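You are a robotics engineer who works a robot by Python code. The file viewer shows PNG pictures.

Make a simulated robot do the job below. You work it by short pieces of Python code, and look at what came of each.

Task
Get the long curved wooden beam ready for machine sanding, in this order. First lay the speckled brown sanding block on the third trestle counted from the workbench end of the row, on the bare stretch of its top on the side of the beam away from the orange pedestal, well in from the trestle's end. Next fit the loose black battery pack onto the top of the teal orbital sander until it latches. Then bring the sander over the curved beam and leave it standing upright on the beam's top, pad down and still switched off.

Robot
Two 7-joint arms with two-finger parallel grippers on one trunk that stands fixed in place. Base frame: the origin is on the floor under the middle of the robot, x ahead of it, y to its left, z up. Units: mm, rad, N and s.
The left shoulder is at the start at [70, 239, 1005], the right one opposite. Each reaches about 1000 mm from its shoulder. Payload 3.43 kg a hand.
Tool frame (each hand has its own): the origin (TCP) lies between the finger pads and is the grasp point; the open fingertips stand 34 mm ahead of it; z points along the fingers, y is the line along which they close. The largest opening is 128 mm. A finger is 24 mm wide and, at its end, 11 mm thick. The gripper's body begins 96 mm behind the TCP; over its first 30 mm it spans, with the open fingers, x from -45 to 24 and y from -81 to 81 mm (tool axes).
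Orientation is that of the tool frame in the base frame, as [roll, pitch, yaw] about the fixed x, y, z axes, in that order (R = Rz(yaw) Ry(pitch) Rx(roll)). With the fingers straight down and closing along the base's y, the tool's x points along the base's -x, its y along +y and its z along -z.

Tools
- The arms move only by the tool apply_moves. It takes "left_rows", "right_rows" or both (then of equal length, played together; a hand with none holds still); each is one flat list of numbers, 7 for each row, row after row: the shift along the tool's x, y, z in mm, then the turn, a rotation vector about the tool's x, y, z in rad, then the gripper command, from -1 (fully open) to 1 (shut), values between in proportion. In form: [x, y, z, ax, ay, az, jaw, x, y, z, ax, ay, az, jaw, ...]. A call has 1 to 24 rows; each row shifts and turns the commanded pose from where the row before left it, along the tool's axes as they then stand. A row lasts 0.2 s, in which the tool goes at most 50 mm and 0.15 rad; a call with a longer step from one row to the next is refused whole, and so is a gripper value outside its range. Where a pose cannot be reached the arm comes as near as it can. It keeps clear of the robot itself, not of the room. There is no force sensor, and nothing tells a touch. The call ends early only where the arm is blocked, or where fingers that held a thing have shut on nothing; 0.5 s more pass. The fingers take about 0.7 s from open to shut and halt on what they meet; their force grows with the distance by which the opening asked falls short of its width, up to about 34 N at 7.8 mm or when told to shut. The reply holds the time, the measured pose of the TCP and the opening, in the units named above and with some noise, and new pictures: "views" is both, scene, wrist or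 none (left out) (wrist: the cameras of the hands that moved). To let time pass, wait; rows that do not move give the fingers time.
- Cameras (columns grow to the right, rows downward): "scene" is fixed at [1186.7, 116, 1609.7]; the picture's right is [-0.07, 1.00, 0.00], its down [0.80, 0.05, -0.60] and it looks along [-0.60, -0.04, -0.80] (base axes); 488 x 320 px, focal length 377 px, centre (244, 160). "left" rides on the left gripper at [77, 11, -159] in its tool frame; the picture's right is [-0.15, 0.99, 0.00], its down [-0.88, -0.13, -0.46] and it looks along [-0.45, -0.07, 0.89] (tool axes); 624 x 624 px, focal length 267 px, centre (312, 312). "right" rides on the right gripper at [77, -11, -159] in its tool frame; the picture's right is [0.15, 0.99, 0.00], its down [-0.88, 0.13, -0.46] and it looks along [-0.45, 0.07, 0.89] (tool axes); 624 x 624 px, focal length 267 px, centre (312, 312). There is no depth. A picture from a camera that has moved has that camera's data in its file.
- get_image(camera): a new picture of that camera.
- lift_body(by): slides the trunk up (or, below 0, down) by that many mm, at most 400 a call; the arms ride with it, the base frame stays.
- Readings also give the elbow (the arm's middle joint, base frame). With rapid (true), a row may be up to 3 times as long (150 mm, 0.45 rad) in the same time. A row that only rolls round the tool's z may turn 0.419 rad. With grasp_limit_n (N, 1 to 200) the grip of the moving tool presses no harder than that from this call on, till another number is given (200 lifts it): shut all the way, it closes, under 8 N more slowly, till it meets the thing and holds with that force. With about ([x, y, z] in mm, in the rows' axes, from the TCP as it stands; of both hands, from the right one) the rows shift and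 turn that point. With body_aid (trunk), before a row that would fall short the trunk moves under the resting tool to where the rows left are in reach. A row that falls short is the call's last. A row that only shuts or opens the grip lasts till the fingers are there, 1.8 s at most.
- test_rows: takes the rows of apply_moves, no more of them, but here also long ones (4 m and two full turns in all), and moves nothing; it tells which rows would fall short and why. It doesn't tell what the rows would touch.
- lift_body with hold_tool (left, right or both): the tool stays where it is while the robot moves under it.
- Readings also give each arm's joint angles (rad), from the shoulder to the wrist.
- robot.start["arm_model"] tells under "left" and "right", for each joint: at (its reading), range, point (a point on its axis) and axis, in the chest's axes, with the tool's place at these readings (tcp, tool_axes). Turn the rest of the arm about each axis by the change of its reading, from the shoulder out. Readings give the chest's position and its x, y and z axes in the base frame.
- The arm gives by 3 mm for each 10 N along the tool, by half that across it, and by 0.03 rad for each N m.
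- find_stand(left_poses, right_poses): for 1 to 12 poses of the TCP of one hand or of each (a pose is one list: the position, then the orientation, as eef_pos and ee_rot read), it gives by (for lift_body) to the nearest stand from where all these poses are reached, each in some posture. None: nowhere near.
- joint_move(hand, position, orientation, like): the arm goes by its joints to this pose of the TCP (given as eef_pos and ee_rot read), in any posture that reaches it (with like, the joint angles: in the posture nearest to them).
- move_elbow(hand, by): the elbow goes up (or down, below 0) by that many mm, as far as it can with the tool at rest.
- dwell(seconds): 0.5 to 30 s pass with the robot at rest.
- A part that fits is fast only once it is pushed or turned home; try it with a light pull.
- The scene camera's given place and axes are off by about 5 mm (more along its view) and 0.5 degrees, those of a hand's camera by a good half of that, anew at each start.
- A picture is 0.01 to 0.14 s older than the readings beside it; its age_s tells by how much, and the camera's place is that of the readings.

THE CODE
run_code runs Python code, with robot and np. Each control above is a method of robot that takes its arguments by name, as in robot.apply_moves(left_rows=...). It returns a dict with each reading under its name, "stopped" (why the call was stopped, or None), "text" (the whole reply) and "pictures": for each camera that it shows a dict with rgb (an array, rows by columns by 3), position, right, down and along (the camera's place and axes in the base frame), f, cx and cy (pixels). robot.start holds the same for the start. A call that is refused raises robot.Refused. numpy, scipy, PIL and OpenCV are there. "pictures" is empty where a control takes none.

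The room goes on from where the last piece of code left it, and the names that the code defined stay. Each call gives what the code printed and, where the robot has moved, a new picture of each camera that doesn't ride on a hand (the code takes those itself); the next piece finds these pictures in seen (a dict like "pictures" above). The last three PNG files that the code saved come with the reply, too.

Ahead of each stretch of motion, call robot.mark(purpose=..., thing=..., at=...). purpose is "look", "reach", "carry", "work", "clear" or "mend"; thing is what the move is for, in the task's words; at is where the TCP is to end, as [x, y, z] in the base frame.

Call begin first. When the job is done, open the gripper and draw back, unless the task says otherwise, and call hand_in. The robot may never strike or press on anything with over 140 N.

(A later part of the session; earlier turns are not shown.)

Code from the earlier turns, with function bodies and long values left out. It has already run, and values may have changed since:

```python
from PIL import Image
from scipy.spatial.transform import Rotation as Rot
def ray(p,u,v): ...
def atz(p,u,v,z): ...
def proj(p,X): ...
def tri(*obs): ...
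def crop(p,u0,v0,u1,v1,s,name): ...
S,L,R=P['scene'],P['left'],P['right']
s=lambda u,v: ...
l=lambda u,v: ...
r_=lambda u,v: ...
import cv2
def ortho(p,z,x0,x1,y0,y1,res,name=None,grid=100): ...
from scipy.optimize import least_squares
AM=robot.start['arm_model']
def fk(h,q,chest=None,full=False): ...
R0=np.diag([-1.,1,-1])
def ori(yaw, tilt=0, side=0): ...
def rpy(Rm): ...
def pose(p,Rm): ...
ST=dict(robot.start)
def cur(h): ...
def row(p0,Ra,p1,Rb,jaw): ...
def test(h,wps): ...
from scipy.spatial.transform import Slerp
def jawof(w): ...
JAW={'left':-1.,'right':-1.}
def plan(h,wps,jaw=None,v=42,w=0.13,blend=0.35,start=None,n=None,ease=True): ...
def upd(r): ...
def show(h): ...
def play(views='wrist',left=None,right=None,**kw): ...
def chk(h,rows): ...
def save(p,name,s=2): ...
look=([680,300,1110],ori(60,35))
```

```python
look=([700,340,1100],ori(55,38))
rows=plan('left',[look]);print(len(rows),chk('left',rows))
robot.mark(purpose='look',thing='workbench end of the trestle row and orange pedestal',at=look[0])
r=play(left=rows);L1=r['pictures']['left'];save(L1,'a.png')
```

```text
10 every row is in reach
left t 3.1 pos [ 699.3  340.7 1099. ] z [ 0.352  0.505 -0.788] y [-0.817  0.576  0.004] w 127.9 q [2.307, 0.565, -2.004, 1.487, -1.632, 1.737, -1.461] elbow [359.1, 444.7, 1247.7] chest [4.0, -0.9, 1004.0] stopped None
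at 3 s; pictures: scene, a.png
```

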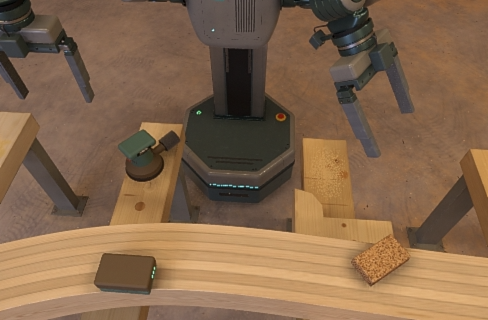

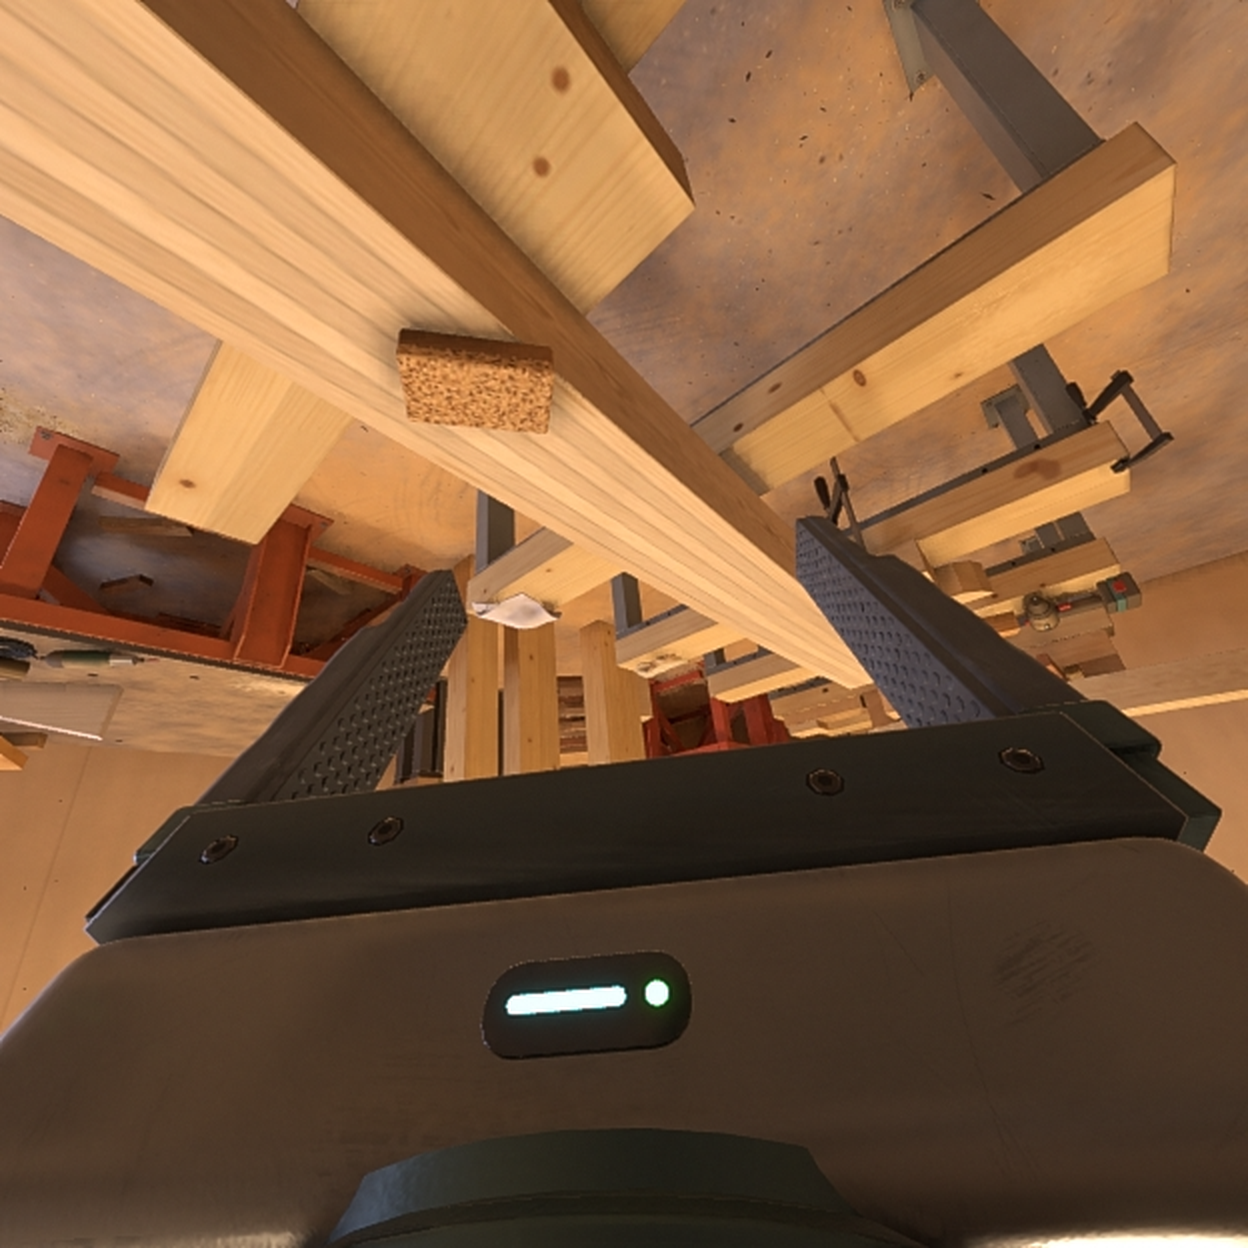

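```python
def virt(p,az,el,f,W,H,name):
    a=np.array([np.cos(np.radians(az))*np.cos(np.radians(el)),np.sin(np.radians(az))*np.cos(np.radians(el)),np.sin(np.radians(el))])
    rt=np.cross(a,[0,0,1]);rt/=np.linalg.norm(rt);dn=np.cross(a,rt)
    U,V=np.meshgrid(np.arange(W)-W/2,np.arange(H)-H/2)
    D=a+U[...,None]/f*rt+V[...,None]/f*dn
    uv=proj(p,p['position']+D*1000).astype(np.float32)-0.5;uv[D@p['along']<0.01]=-10
    Image.fromarray(cv2.remap(p['rgb'],uv[...,0],uv[...,1],cv2.INTER_CUBIC)).save(name)
def avg(c,n=6):
    ps=[robot.get_image(camera=c)['pictures'][c] for i in range(n)]
    p=dict(ps[0]);p['rgb']=np.mean([q['rgb'] for q in ps],0).round().astype(np.uint8)
    for k in['position','right','down','along']:p[k]=np.mean([q[k] for q in ps],0)
    return p
L1=avg('left')
virt(L1,78,-20,1200,1400,900,'a.png');ortho(L1,623,0,3000,0,4000,3,'b.png',200)
```

```text
at 3 s; pictures: a.png, b.png
```

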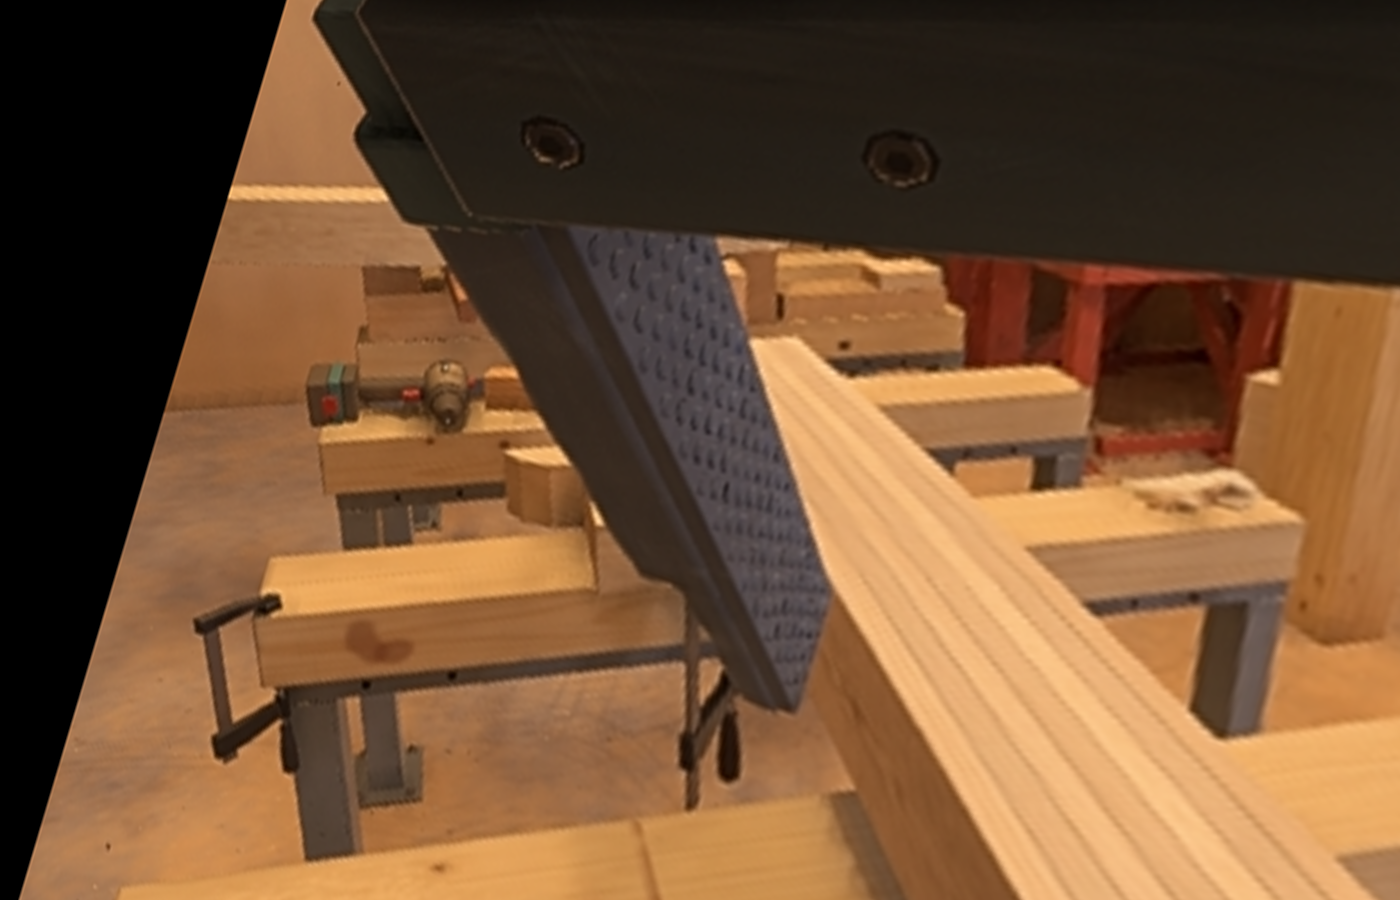

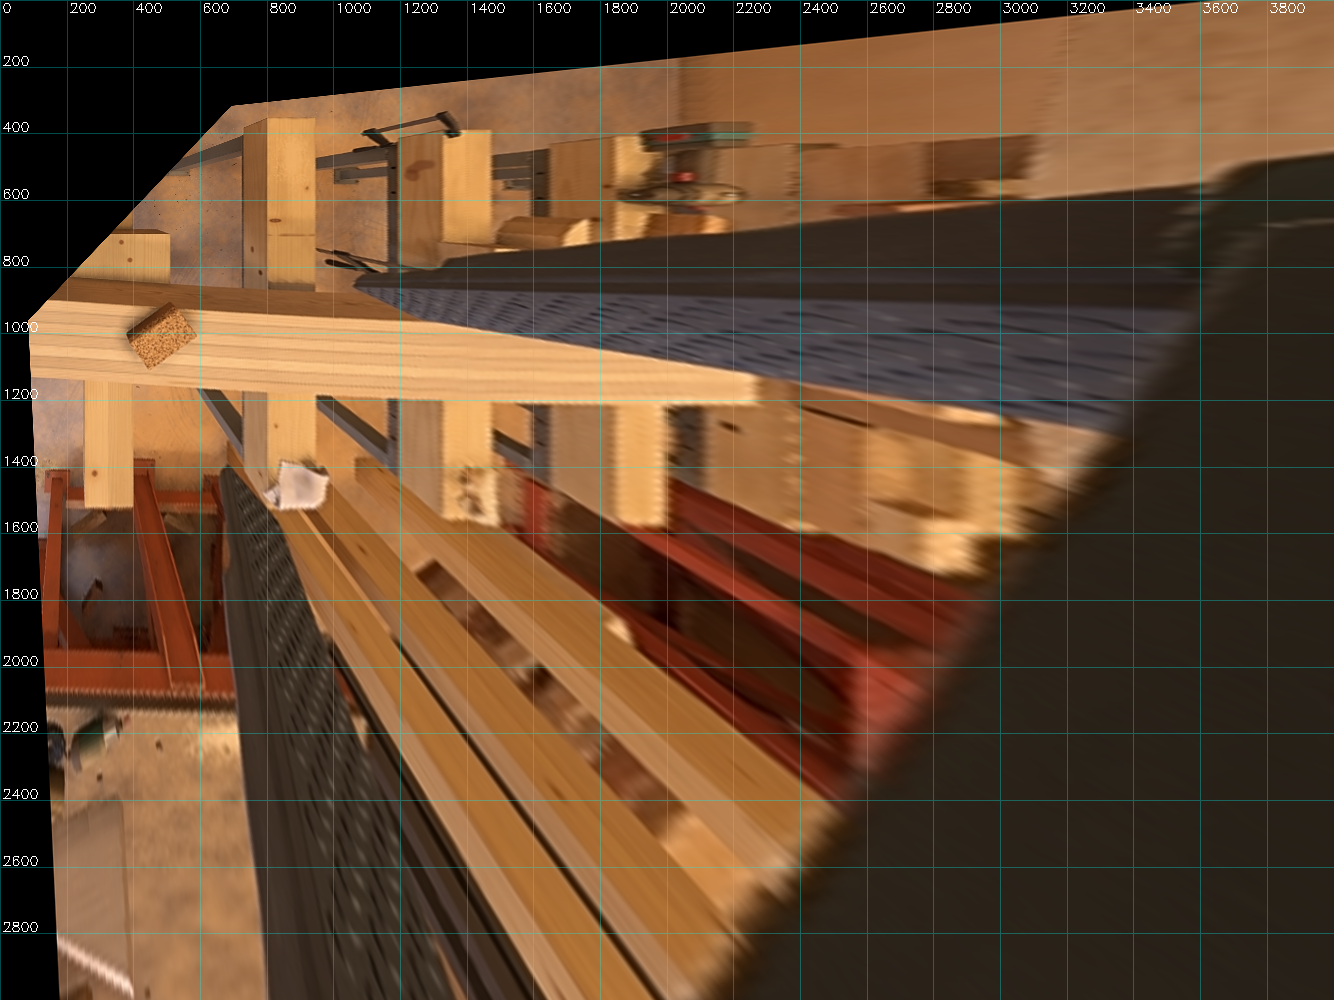

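```python
wp=([800,430,1020],ori(120,-57))
rows=plan('left',[wp]);print(len(rows),chk('left',rows))
print(test('left',[wp,([850,388,850],ori(128,-32))]))
if 'every' in chk('left',rows):
    robot.mark(purpose='reach',thing='speckled brown sanding block',at=wp[0])
    r=play(left=rows,views='none');L2=avg('left');save(L2,'a.png');ortho(L2,623,0,2600,-3000,1000,3,'b.png',200)
```

```text
16 every row is in reach
every row is in reach
left t 7.4 pos [ 799.   430.3 1020.9] z [ 0.419 -0.728 -0.543] y [-0.867 -0.498 -0.002] w 127.9 q [1.782, 0.84, -1.508, 0.744, -0.742, 1.368, -1.127] elbow [371.7, 537.3, 1071.7] chest [4.9, 0.2, 1003.5] stopped None
at 7 s; pictures: scene, a.png, b.png
```

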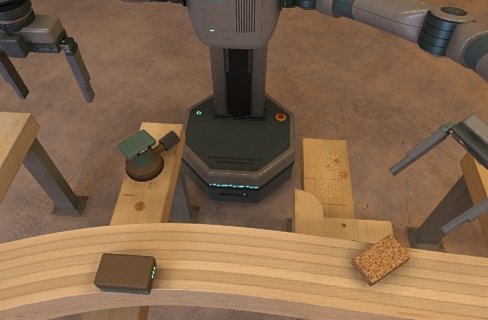

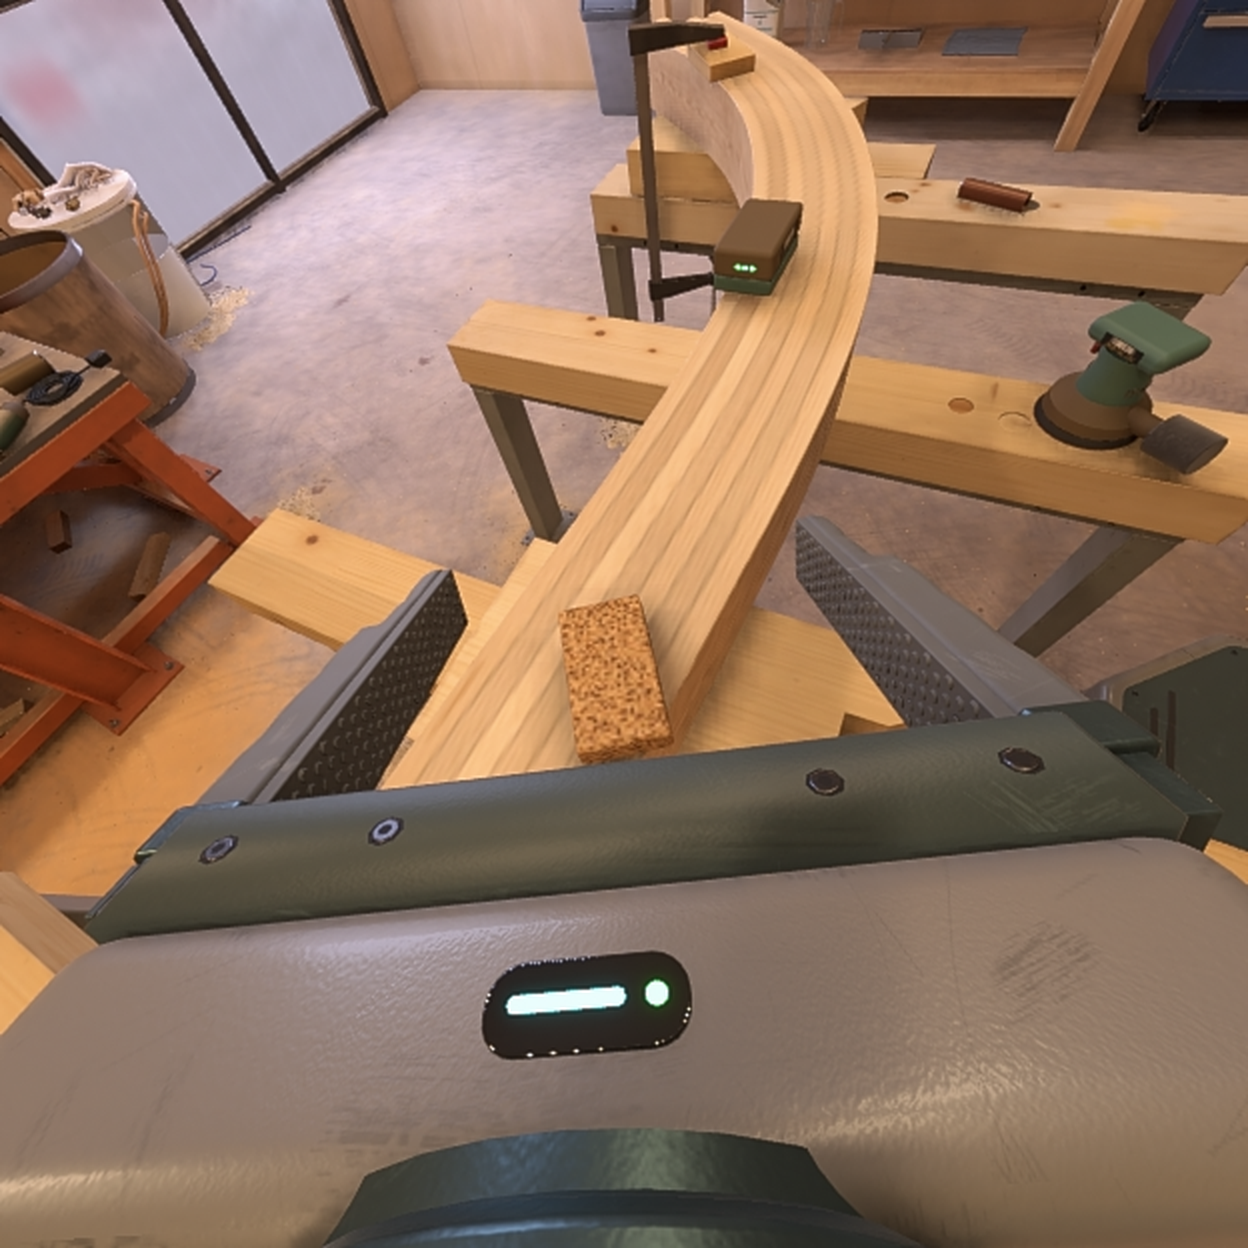

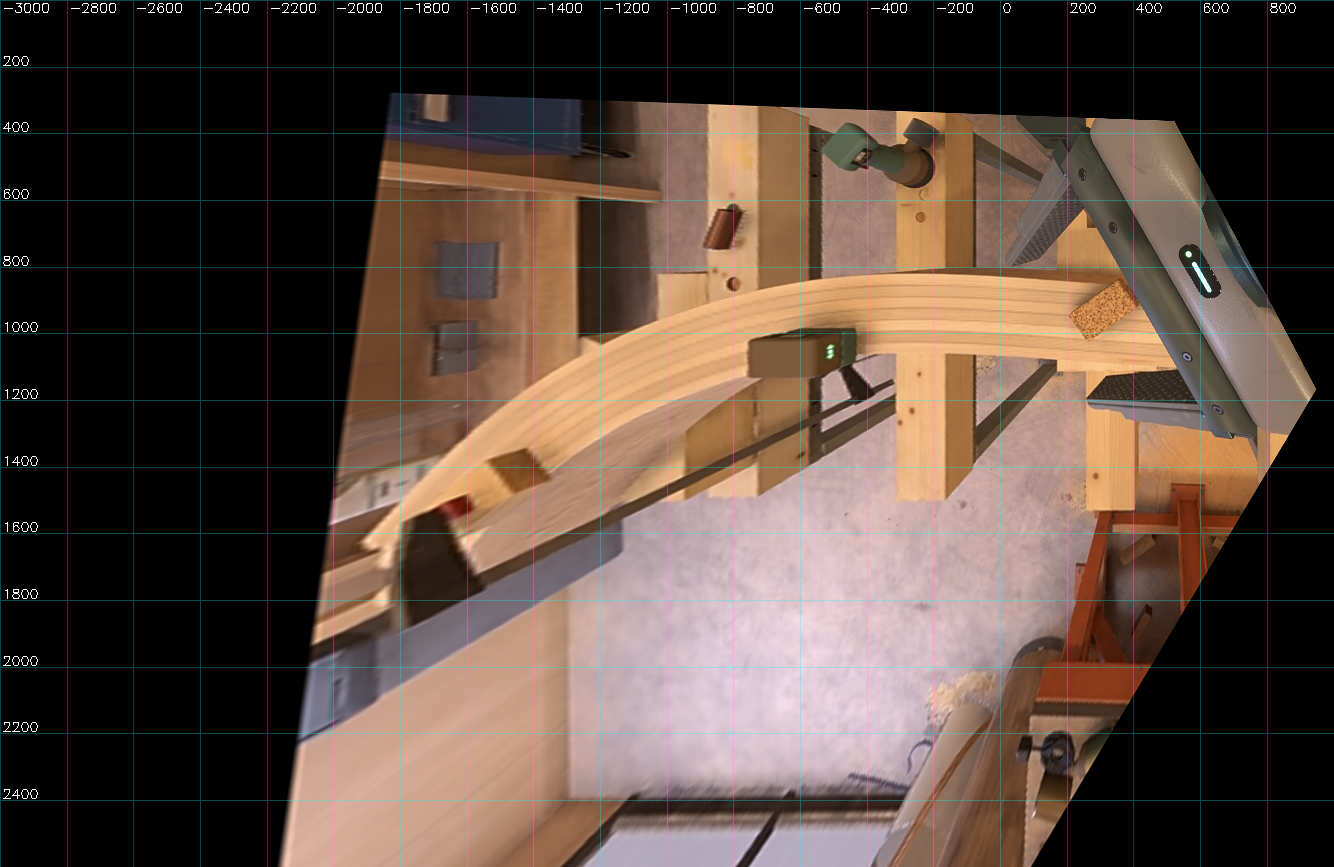

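```python
S=avg('scene',10)
crop(L1,190,155,290,225,12,'a.png');crop(L2,265,288,350,390,10,'b.png');crop(L2,345,90,415,155,14,'c.png')
```

```text
at 7 s; pictures: a.png, b.png, c.png
```

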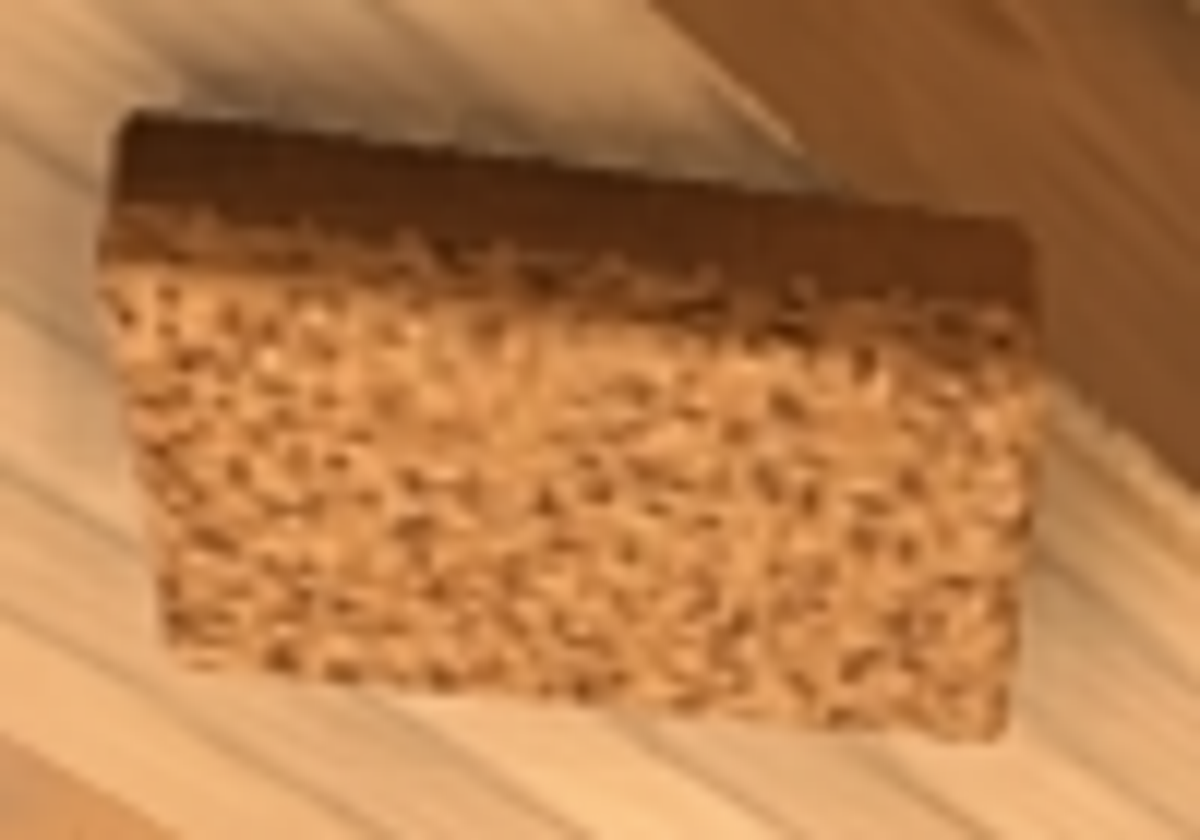

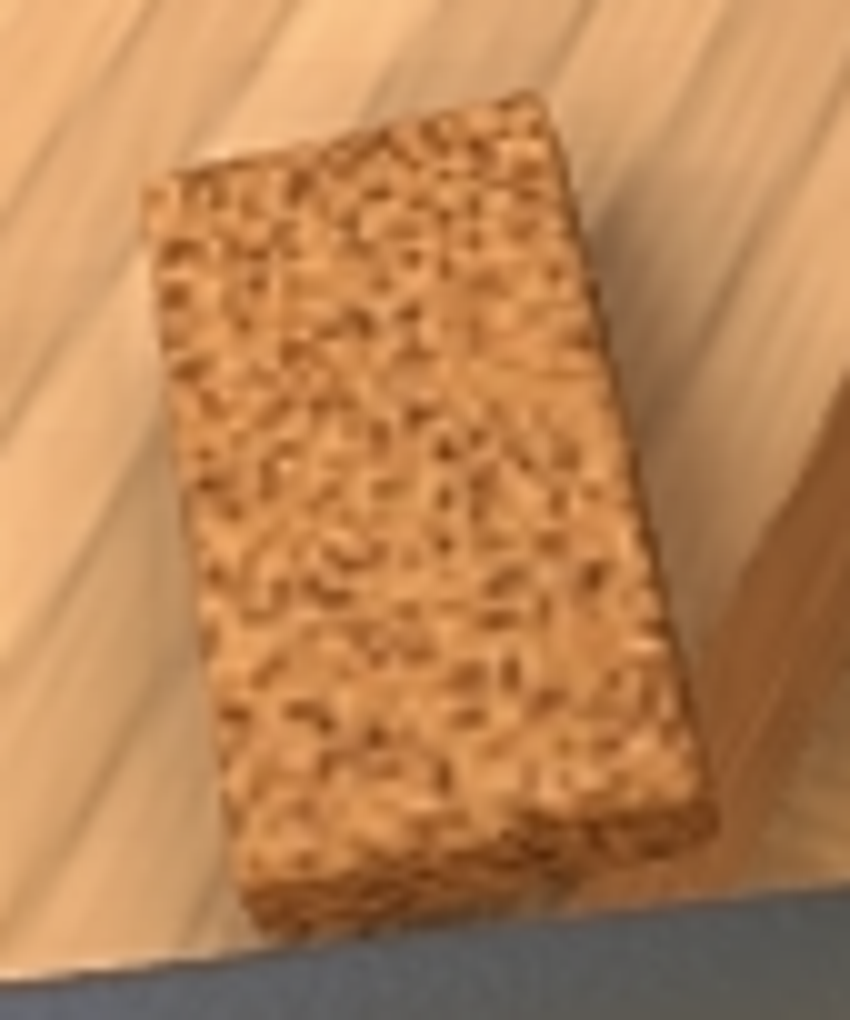

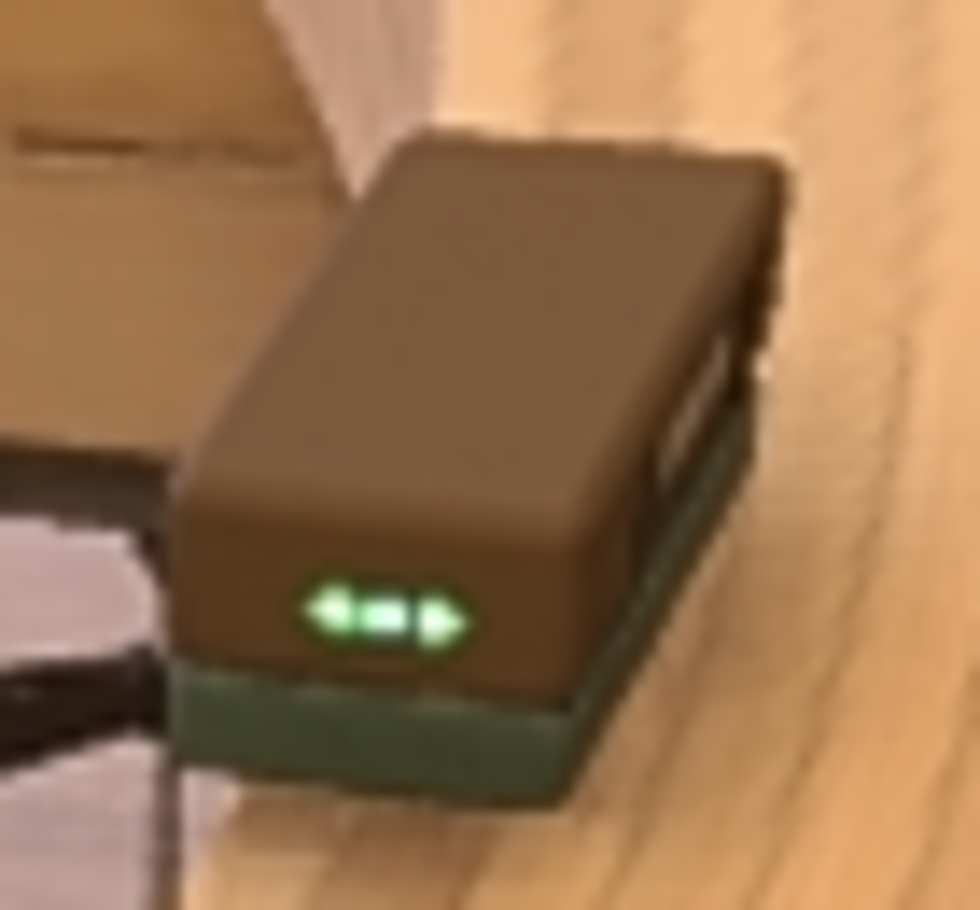

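```python
for p,c in[(S,'scene'),(L,'left'),(R,'right'),(L1,'left'),(L2,'left')]:p['cam']=c
a1=lambda u,v:(L1,190+u/12,155+v/12);a2=lambda u,v:(L2,265+u/10,288+v/10);sc=lambda u,v:(S,335+u/12,220+v/12)
l1=lambda u,v:(L1,u/2,v/2);l2=lambda u,v:(L2,u/2,v/2);b2=lambda u,v:(L2,345+u/14,90+v/14);sb=lambda u,v:(S,80+u/12,240+v/12);rb=lambda u,v:(R,325+u/12,345+v/12)
OBS={
'Tb1':[s(426,366),l(65,216),r_(681,9)],'Tb2':[s(548,373),l(202,187),r_(847,43)],
'knot':[s(419,619),l(283,531),r_(686,436),l2(961,405)],
'Tc1':[s(909,415),l(639,146)],'Tc2':[s(1037,421),l(795,115)],
'cr2':[s(970,652),l(718,518),r_(1162,558)],'cr3':[s(1174,664),l(886,495),l1(694,207)],
'crk':[s(1032,676),l(767,531),r_(1190,583),l1(561,78)],'crk2':[l(788,567),r_(1183,623),l1(542,167)],
'Tck':[l1(188,483),l2(313,539)],'Tcf1':[l1(146,510),l2(277,507)],'Tcf2':[l1(256,545),l2(208,582)],
'Tah':[r_(213,534),l2(897,196)],
'bA':[a1(97,265),a2(542,85),sc(232,458)],'bB':[a1(1045,370),a2(715,795),sc(672,165)],'bC':[a1(1008,748),a2(238,888),sc(912,438)],'bD':[a1(165,668),a2(138,180),sc(450,765)],
'led':[b2(385,616),sb(881,388)],'batB':[b2(562,812),rb(843,258)],'batC':[b2(166,762),sb(838,660)],
}
def corr(p,x):
    B=np.array([p['right'],p['down'],p['along']]).T
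    u,_,vt=np.linalg.svd(B);B=u@vt
    B2=B@Rot.from_rotvec(x[3:]).as_matrix()
    q=dict(p);q['position']=p['position']+B@x[:3];q['right'],q['down'],q['along']=B2.T;return q
CI={'scene':0,'left':1,'right':2}
def ba():
    global CX,PT
    ks=list(OBS);X0=np.array([tri(*OBS[k])[0] for k in ks])
    sig=np.array([[5,5,8,.009,.009,.009],[3,3,4,.005,.005,.005],[3,3,4,.005,.005,.005]])
    def f(x):
        cx=x[:18].reshape(3,6)*sig;X=x[18:].reshape(-1,3);res=[x[:18]];cache={}
        for k,Xk in zip(ks,X):
            for p,u,v in OBS[k]:
                if id(p) not in cache: cache[id(p)]=corr(p,cx[CI[p['cam']]])
                res.append((proj(cache[id(p)],Xk)-[u,v])/0.6)
        return np.concatenate(res)
    o=least_squares(f,np.r_[np.zeros(18),X0.ravel()],loss='soft_l1',f_scale=2)
    CX=o.x[:18].reshape(3,6)*sig;PT=dict(zip(ks,o.x[18:].reshape(-1,3)))
    print(CX)
    for k in ks: print(k,PT[k].round(1),[round(float(np.linalg.norm(proj(C(p),PT[k])-[u,v])),1) for p,u,v in OBS[k]])
C=lambda p:corr(p,CX[CI[p['cam']]])
ba()
bc=np.mean([PT[k] for k in['bA','bB','bC','bD']],0);d=PT['bB']+PT['bC']-PT['bA']-PT['bD'];print(bc,np.degrees(np.arctan2(d[1],d[0])),np.linalg.norm(d)/2,np.linalg.norm(PT['bA']+PT['bB']-PT['bC']-PT['bD'])/2)
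for z in range(805,830,3): print(z,(proj(C(L1),[*PT['bA'][:2],z])-[190,155])*12,(proj(C(L1),[*PT['bB'][:2],z])-[190,155])*12)
```

```text
[[-0.447  1.356  0.326 -0.007 -0.004 -0.003]
 [ 0.726  0.635  2.098 -0.004 -0.     0.003]
 [ 0.083 -0.918 -0.199  0.001  0.001 -0.001]]
Tb1 [ 310.9 -312.9  613.9] [0.2, 0.1, 0.1]
Tb2 [ 310.2 -166.8  614.3] [0.1, 0.1, 0.1]
knot [ 648.2 -239.8  615.4] [0.1, 0.4, 0.2, 0.2]
Tc1 [341.7 256.7 610.4] [0.0, 0.0]
Tc2 [341.7 402.5 612.3] [0.2, 0.1]
cr2 [687.4 294.9 695.1] [0.7, 0.1, 0.4]
cr3 [689.3 474.6 695.3] [0.5, 0.3, 0.5]
crk [710.  347.7 693.2] [0.5, 0.4, 0.3, 0.1]
crk2 [757.6 371.1 692.4] [0.2, 0.2, 0.2]
Tck [1422.6  286.1  621.4] [0.3, 0.3]
Tcf1 [1522.1  258.2  624.2] [0.1, 0.1]
Tcf2 [1526.2  401.6  621.1] [0.4, 0.3]
Tah [ 847.7 -792.9  619.3] [0.1, 0.1]
bA [862.4 324.5 841.3] [0.4, 0.2, 0.7]
bB [798.9 412.7 840. ] [0.5, 0.3, 0.2]
bC [849.1 447.9 841.1] [0.5, 0.1, 0.5]
bD [913.3 359.2 839. ] [0.4, 0.2, 0.5]
led [924.5 -92.3 844.1] [0.2, 0.2]
batB [896.1 -99.6 813.7] [0.0, 0.0]
batC [961.8 -97.6 814.9] [0.1, 0.1]
[855.921 386.068 840.361] 125.84887358298663 109.13845809411981 61.43188413345992
805 [124.317  58.843] [1038.914  175.315]
808 [122.301  75.568] [1039.86   191.367]
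811 [120.272  92.404] [1040.812  207.518]
814 [118.229 109.353] [1041.77   223.771]
817 [116.173 126.415] [1042.733  240.125]
820 [114.102 143.591] [1043.703  256.582]
823 [112.018 160.882] [1044.679  273.142]
826 [109.92  178.291] [1045.662  289.807]
829 [107.807 195.817] [1046.65   306.578]
at 7 s; pictures: none, as the robot has not moved
```

```python
Rg=ori(125.8,-30);pg=np.array([848.4,396.5,855.5])
rows=plan('left',[(pg-60*Rg[:,2],Rg),(pg,Rg)],jaw=jawof(96),v=[40,24]);print(len(rows),chk('left',rows))
if 'every' in chk('left',rows):
    robot.mark(purpose='reach',thing='speckled brown sanding block',at=list(pg))
    r=play(left=rows,views='none');L3=avg('left');L3['cam']='left';save(L3,'a.png')
    print([proj(C(L3),PT[k])*2 for k in['bA','bB','bC','bD']])
```

```text
8 every row is in reach
left t 10.4 pos [848.8 396.9 856.1] z [ 0.293 -0.403 -0.867] y [-0.808 -0.589  0.001] w 95.8 q [1.703, 0.599, -1.749, 0.59, -0.988, 1.306, -1.011] elbow [443.9, 457.6, 1048.3] chest [5.1, -0.1, 1003.8] stopped None
[array([687.551, 418.493]), array([728.127, 722.486]), array([555.295, 740.537]), array([520.427, 442.588])]
at 10 s; pictures: scene, a.png
```

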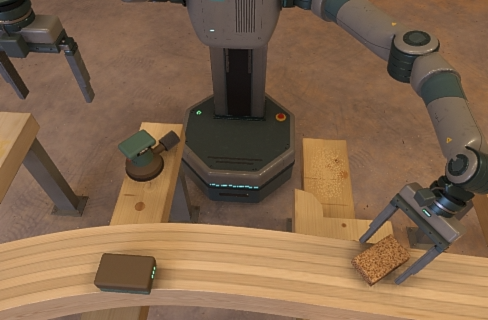

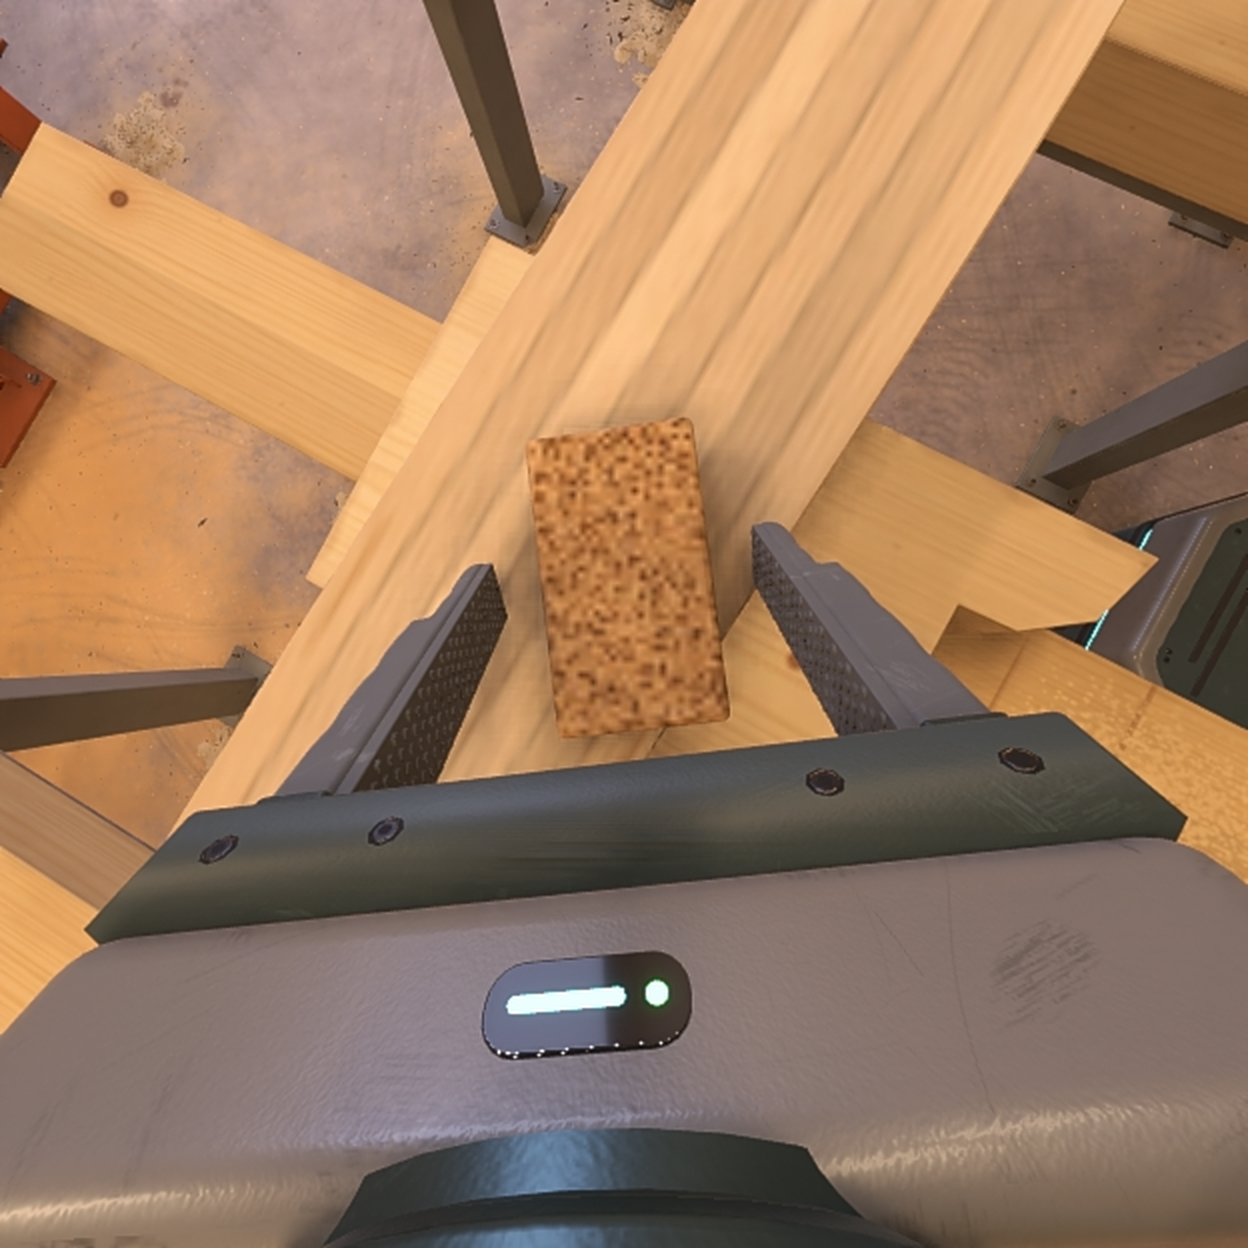

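```python
r=play(left=[[0,0,0,0,0,0,1]],views='none',grasp_limit_n=20)
pG,RG=cur('left')
Rp=ori(176,-30)
rows=plan('left',[(pG+[-15,0,70],Rg),([640,350,905],ori(155,-30)),([492,331,790],Rp),([492,331,700],Rp)],v=[32,42,42,34]);print(len(rows),chk('left',rows))
if 55<ST['left_gripper_width']<66 and 'every' in chk('left',rows):
    robot.mark(purpose='carry',thing='speckled brown sanding block',at=[492,331,660])
    r=play(left=rows,views='none');L4=avg('left');L4['cam']='left';save(L4,'a.png');S4=avg('scene');S4['cam']='scene';save(S4,'b.png',3)
```

```text
left t 12.4 pos [848.9 396.5 856.6] z [ 0.295 -0.404 -0.866] y [-0.81  -0.587 -0.002] w 61.0 q [1.703, 0.6, -1.747, 0.593, -0.99, 1.304, -1.011] elbow [438.0, 456.5, 1049.2] chest [5.2, -0.3, 1003.8] stopped None
16 every row is in reach
t: 15.9
left_eef_pos: [490.6, 329.2, 738.5]
left_ee_rot: [3.139, -0.519, -0.066]
left_gripper_width: 37.5
left_joint angles: [1.876, 1.227, -2.161, 2.48, -2.279, 1.148, 1.363]
left_elbow: [235.8, 635.0, 1039.8]
right_eef_pos: [651.8, -308.4, 1096.9]
right_ee_rot: [-3.141, -0.002, -3.142]
right_gripper_width: 128.0
right_joint angles: [2.077, 0.63, -1.545, 1.204, -1.285, 2.012, -2.498]
right_elbow: [390.3, -465.4, 1184.9]
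left joints allow a turn about the tool's z of: [4.538, -1.745]
trunk travel left (down, up): [-485.0, 455.0]
chest position: [3.3, 1.5, 1005.0]
chest axes: [[1.0, 0.0001, -0.0035], [-0.0001, 1.0, -0.0004], [0.0035, 0.0004, 1.0]]
stopped in row 15 (left hand): the held thing left the tool; the commanded pose is now the measured one
left t 15.9 pos [490.6 329.2 738.5] z [ 0.495 -0.035 -0.868] y [-0.067 -0.998  0.002] w 37.5 q [1.876, 1.227, -2.161, 2.48, -2.279, 1.148, 1.363] elbow [235.8, 635.0, 1039.8] chest [3.3, 1.5, 1005.0] stopped stopped in row 15 (left hand): the held thing left the tool; the commanded pose is now the measured one
at 17 s; pictures: scene, a.png, b.png
```

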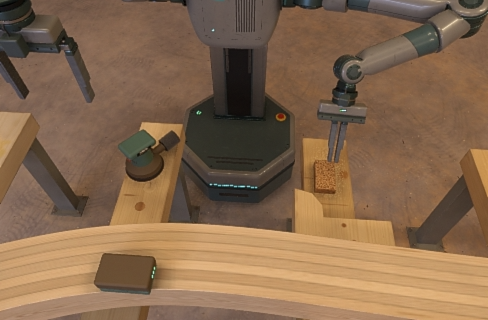

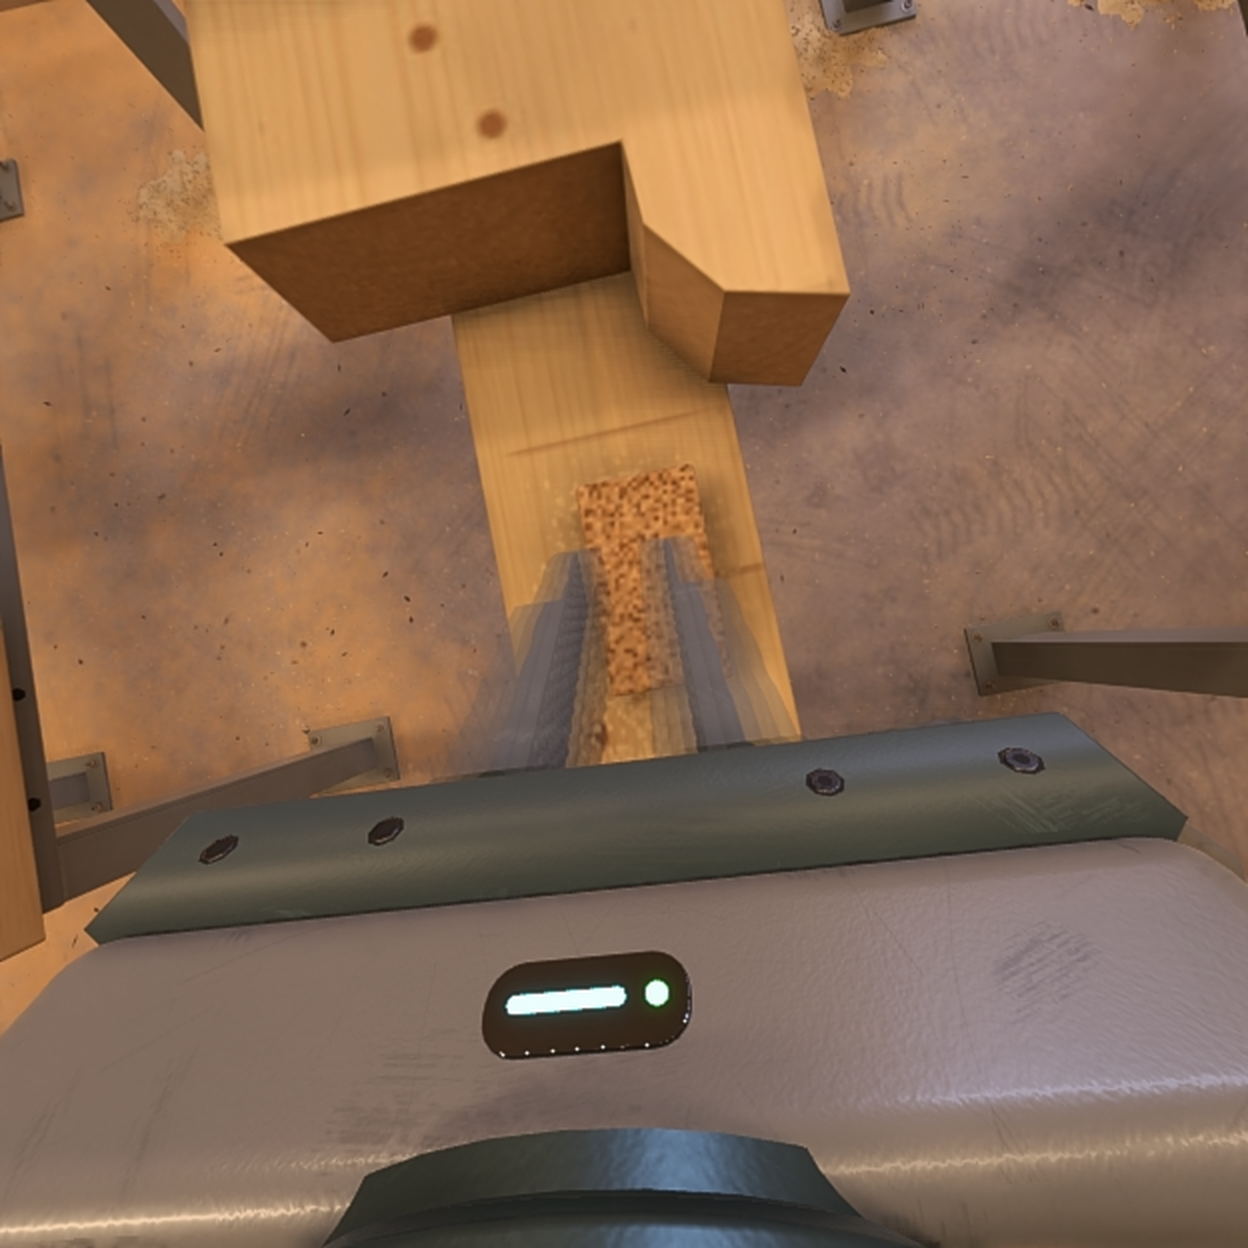

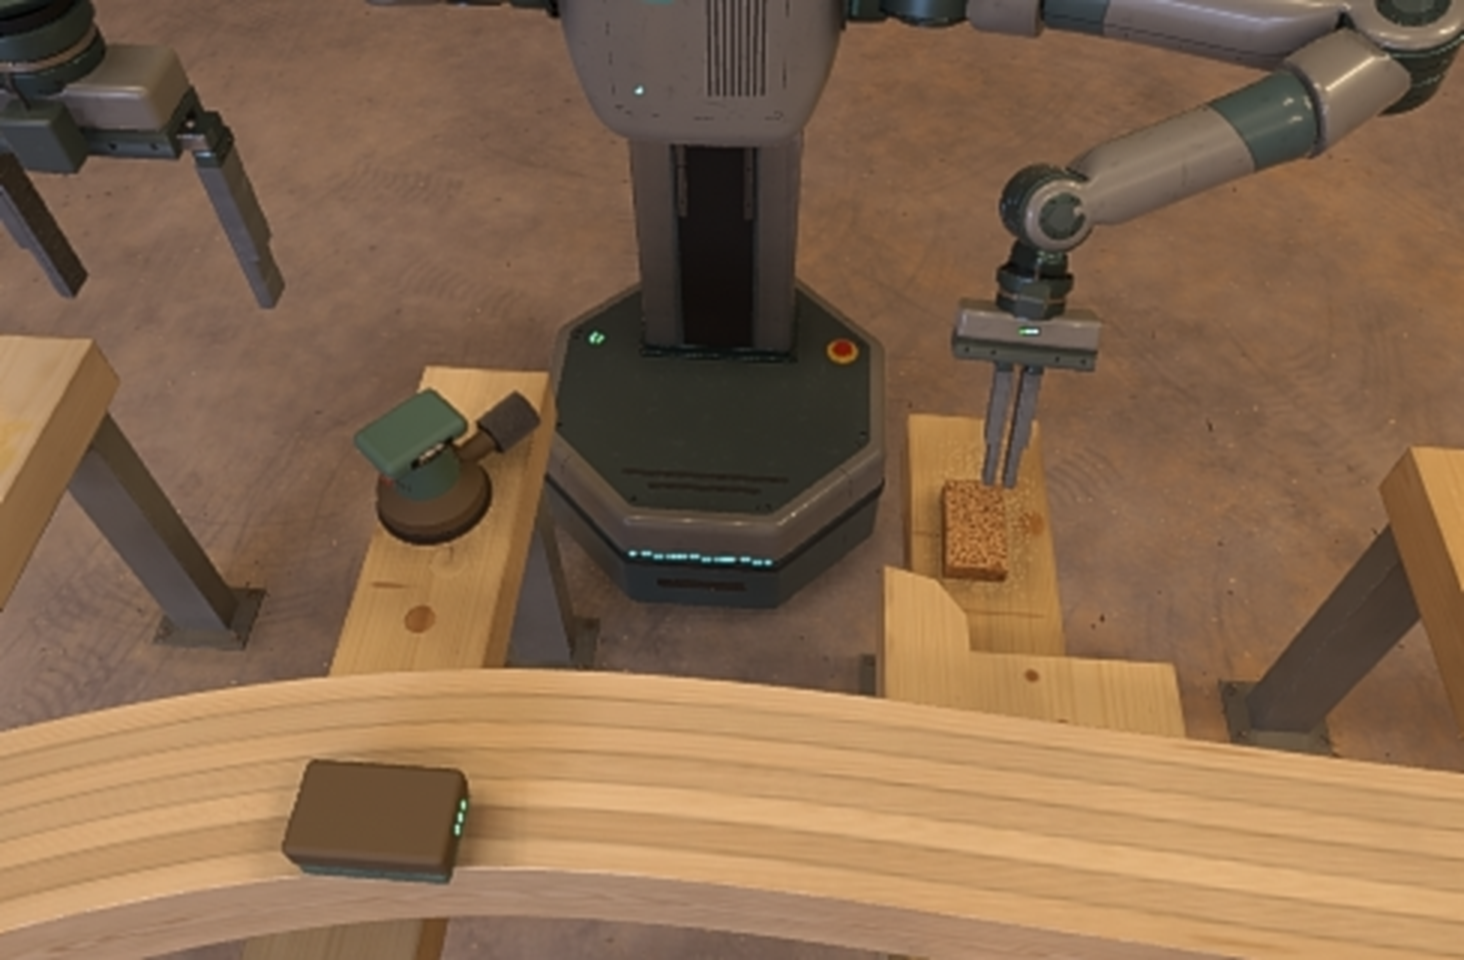

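```python
L4=avg('left');L4['cam']='left';S4=avg('scene');S4['cam']='scene'
r=robot.get_image(camera='left');print(r['text'])
crop(L4,270,220,380,360,8,'a.png');crop(S4,300,145,355,205,16,'b.png');crop(L4,100,0,440,210,4,'c.png')
```

```text
taken
at 17 s; pictures: a.png, b.png, c.png
```

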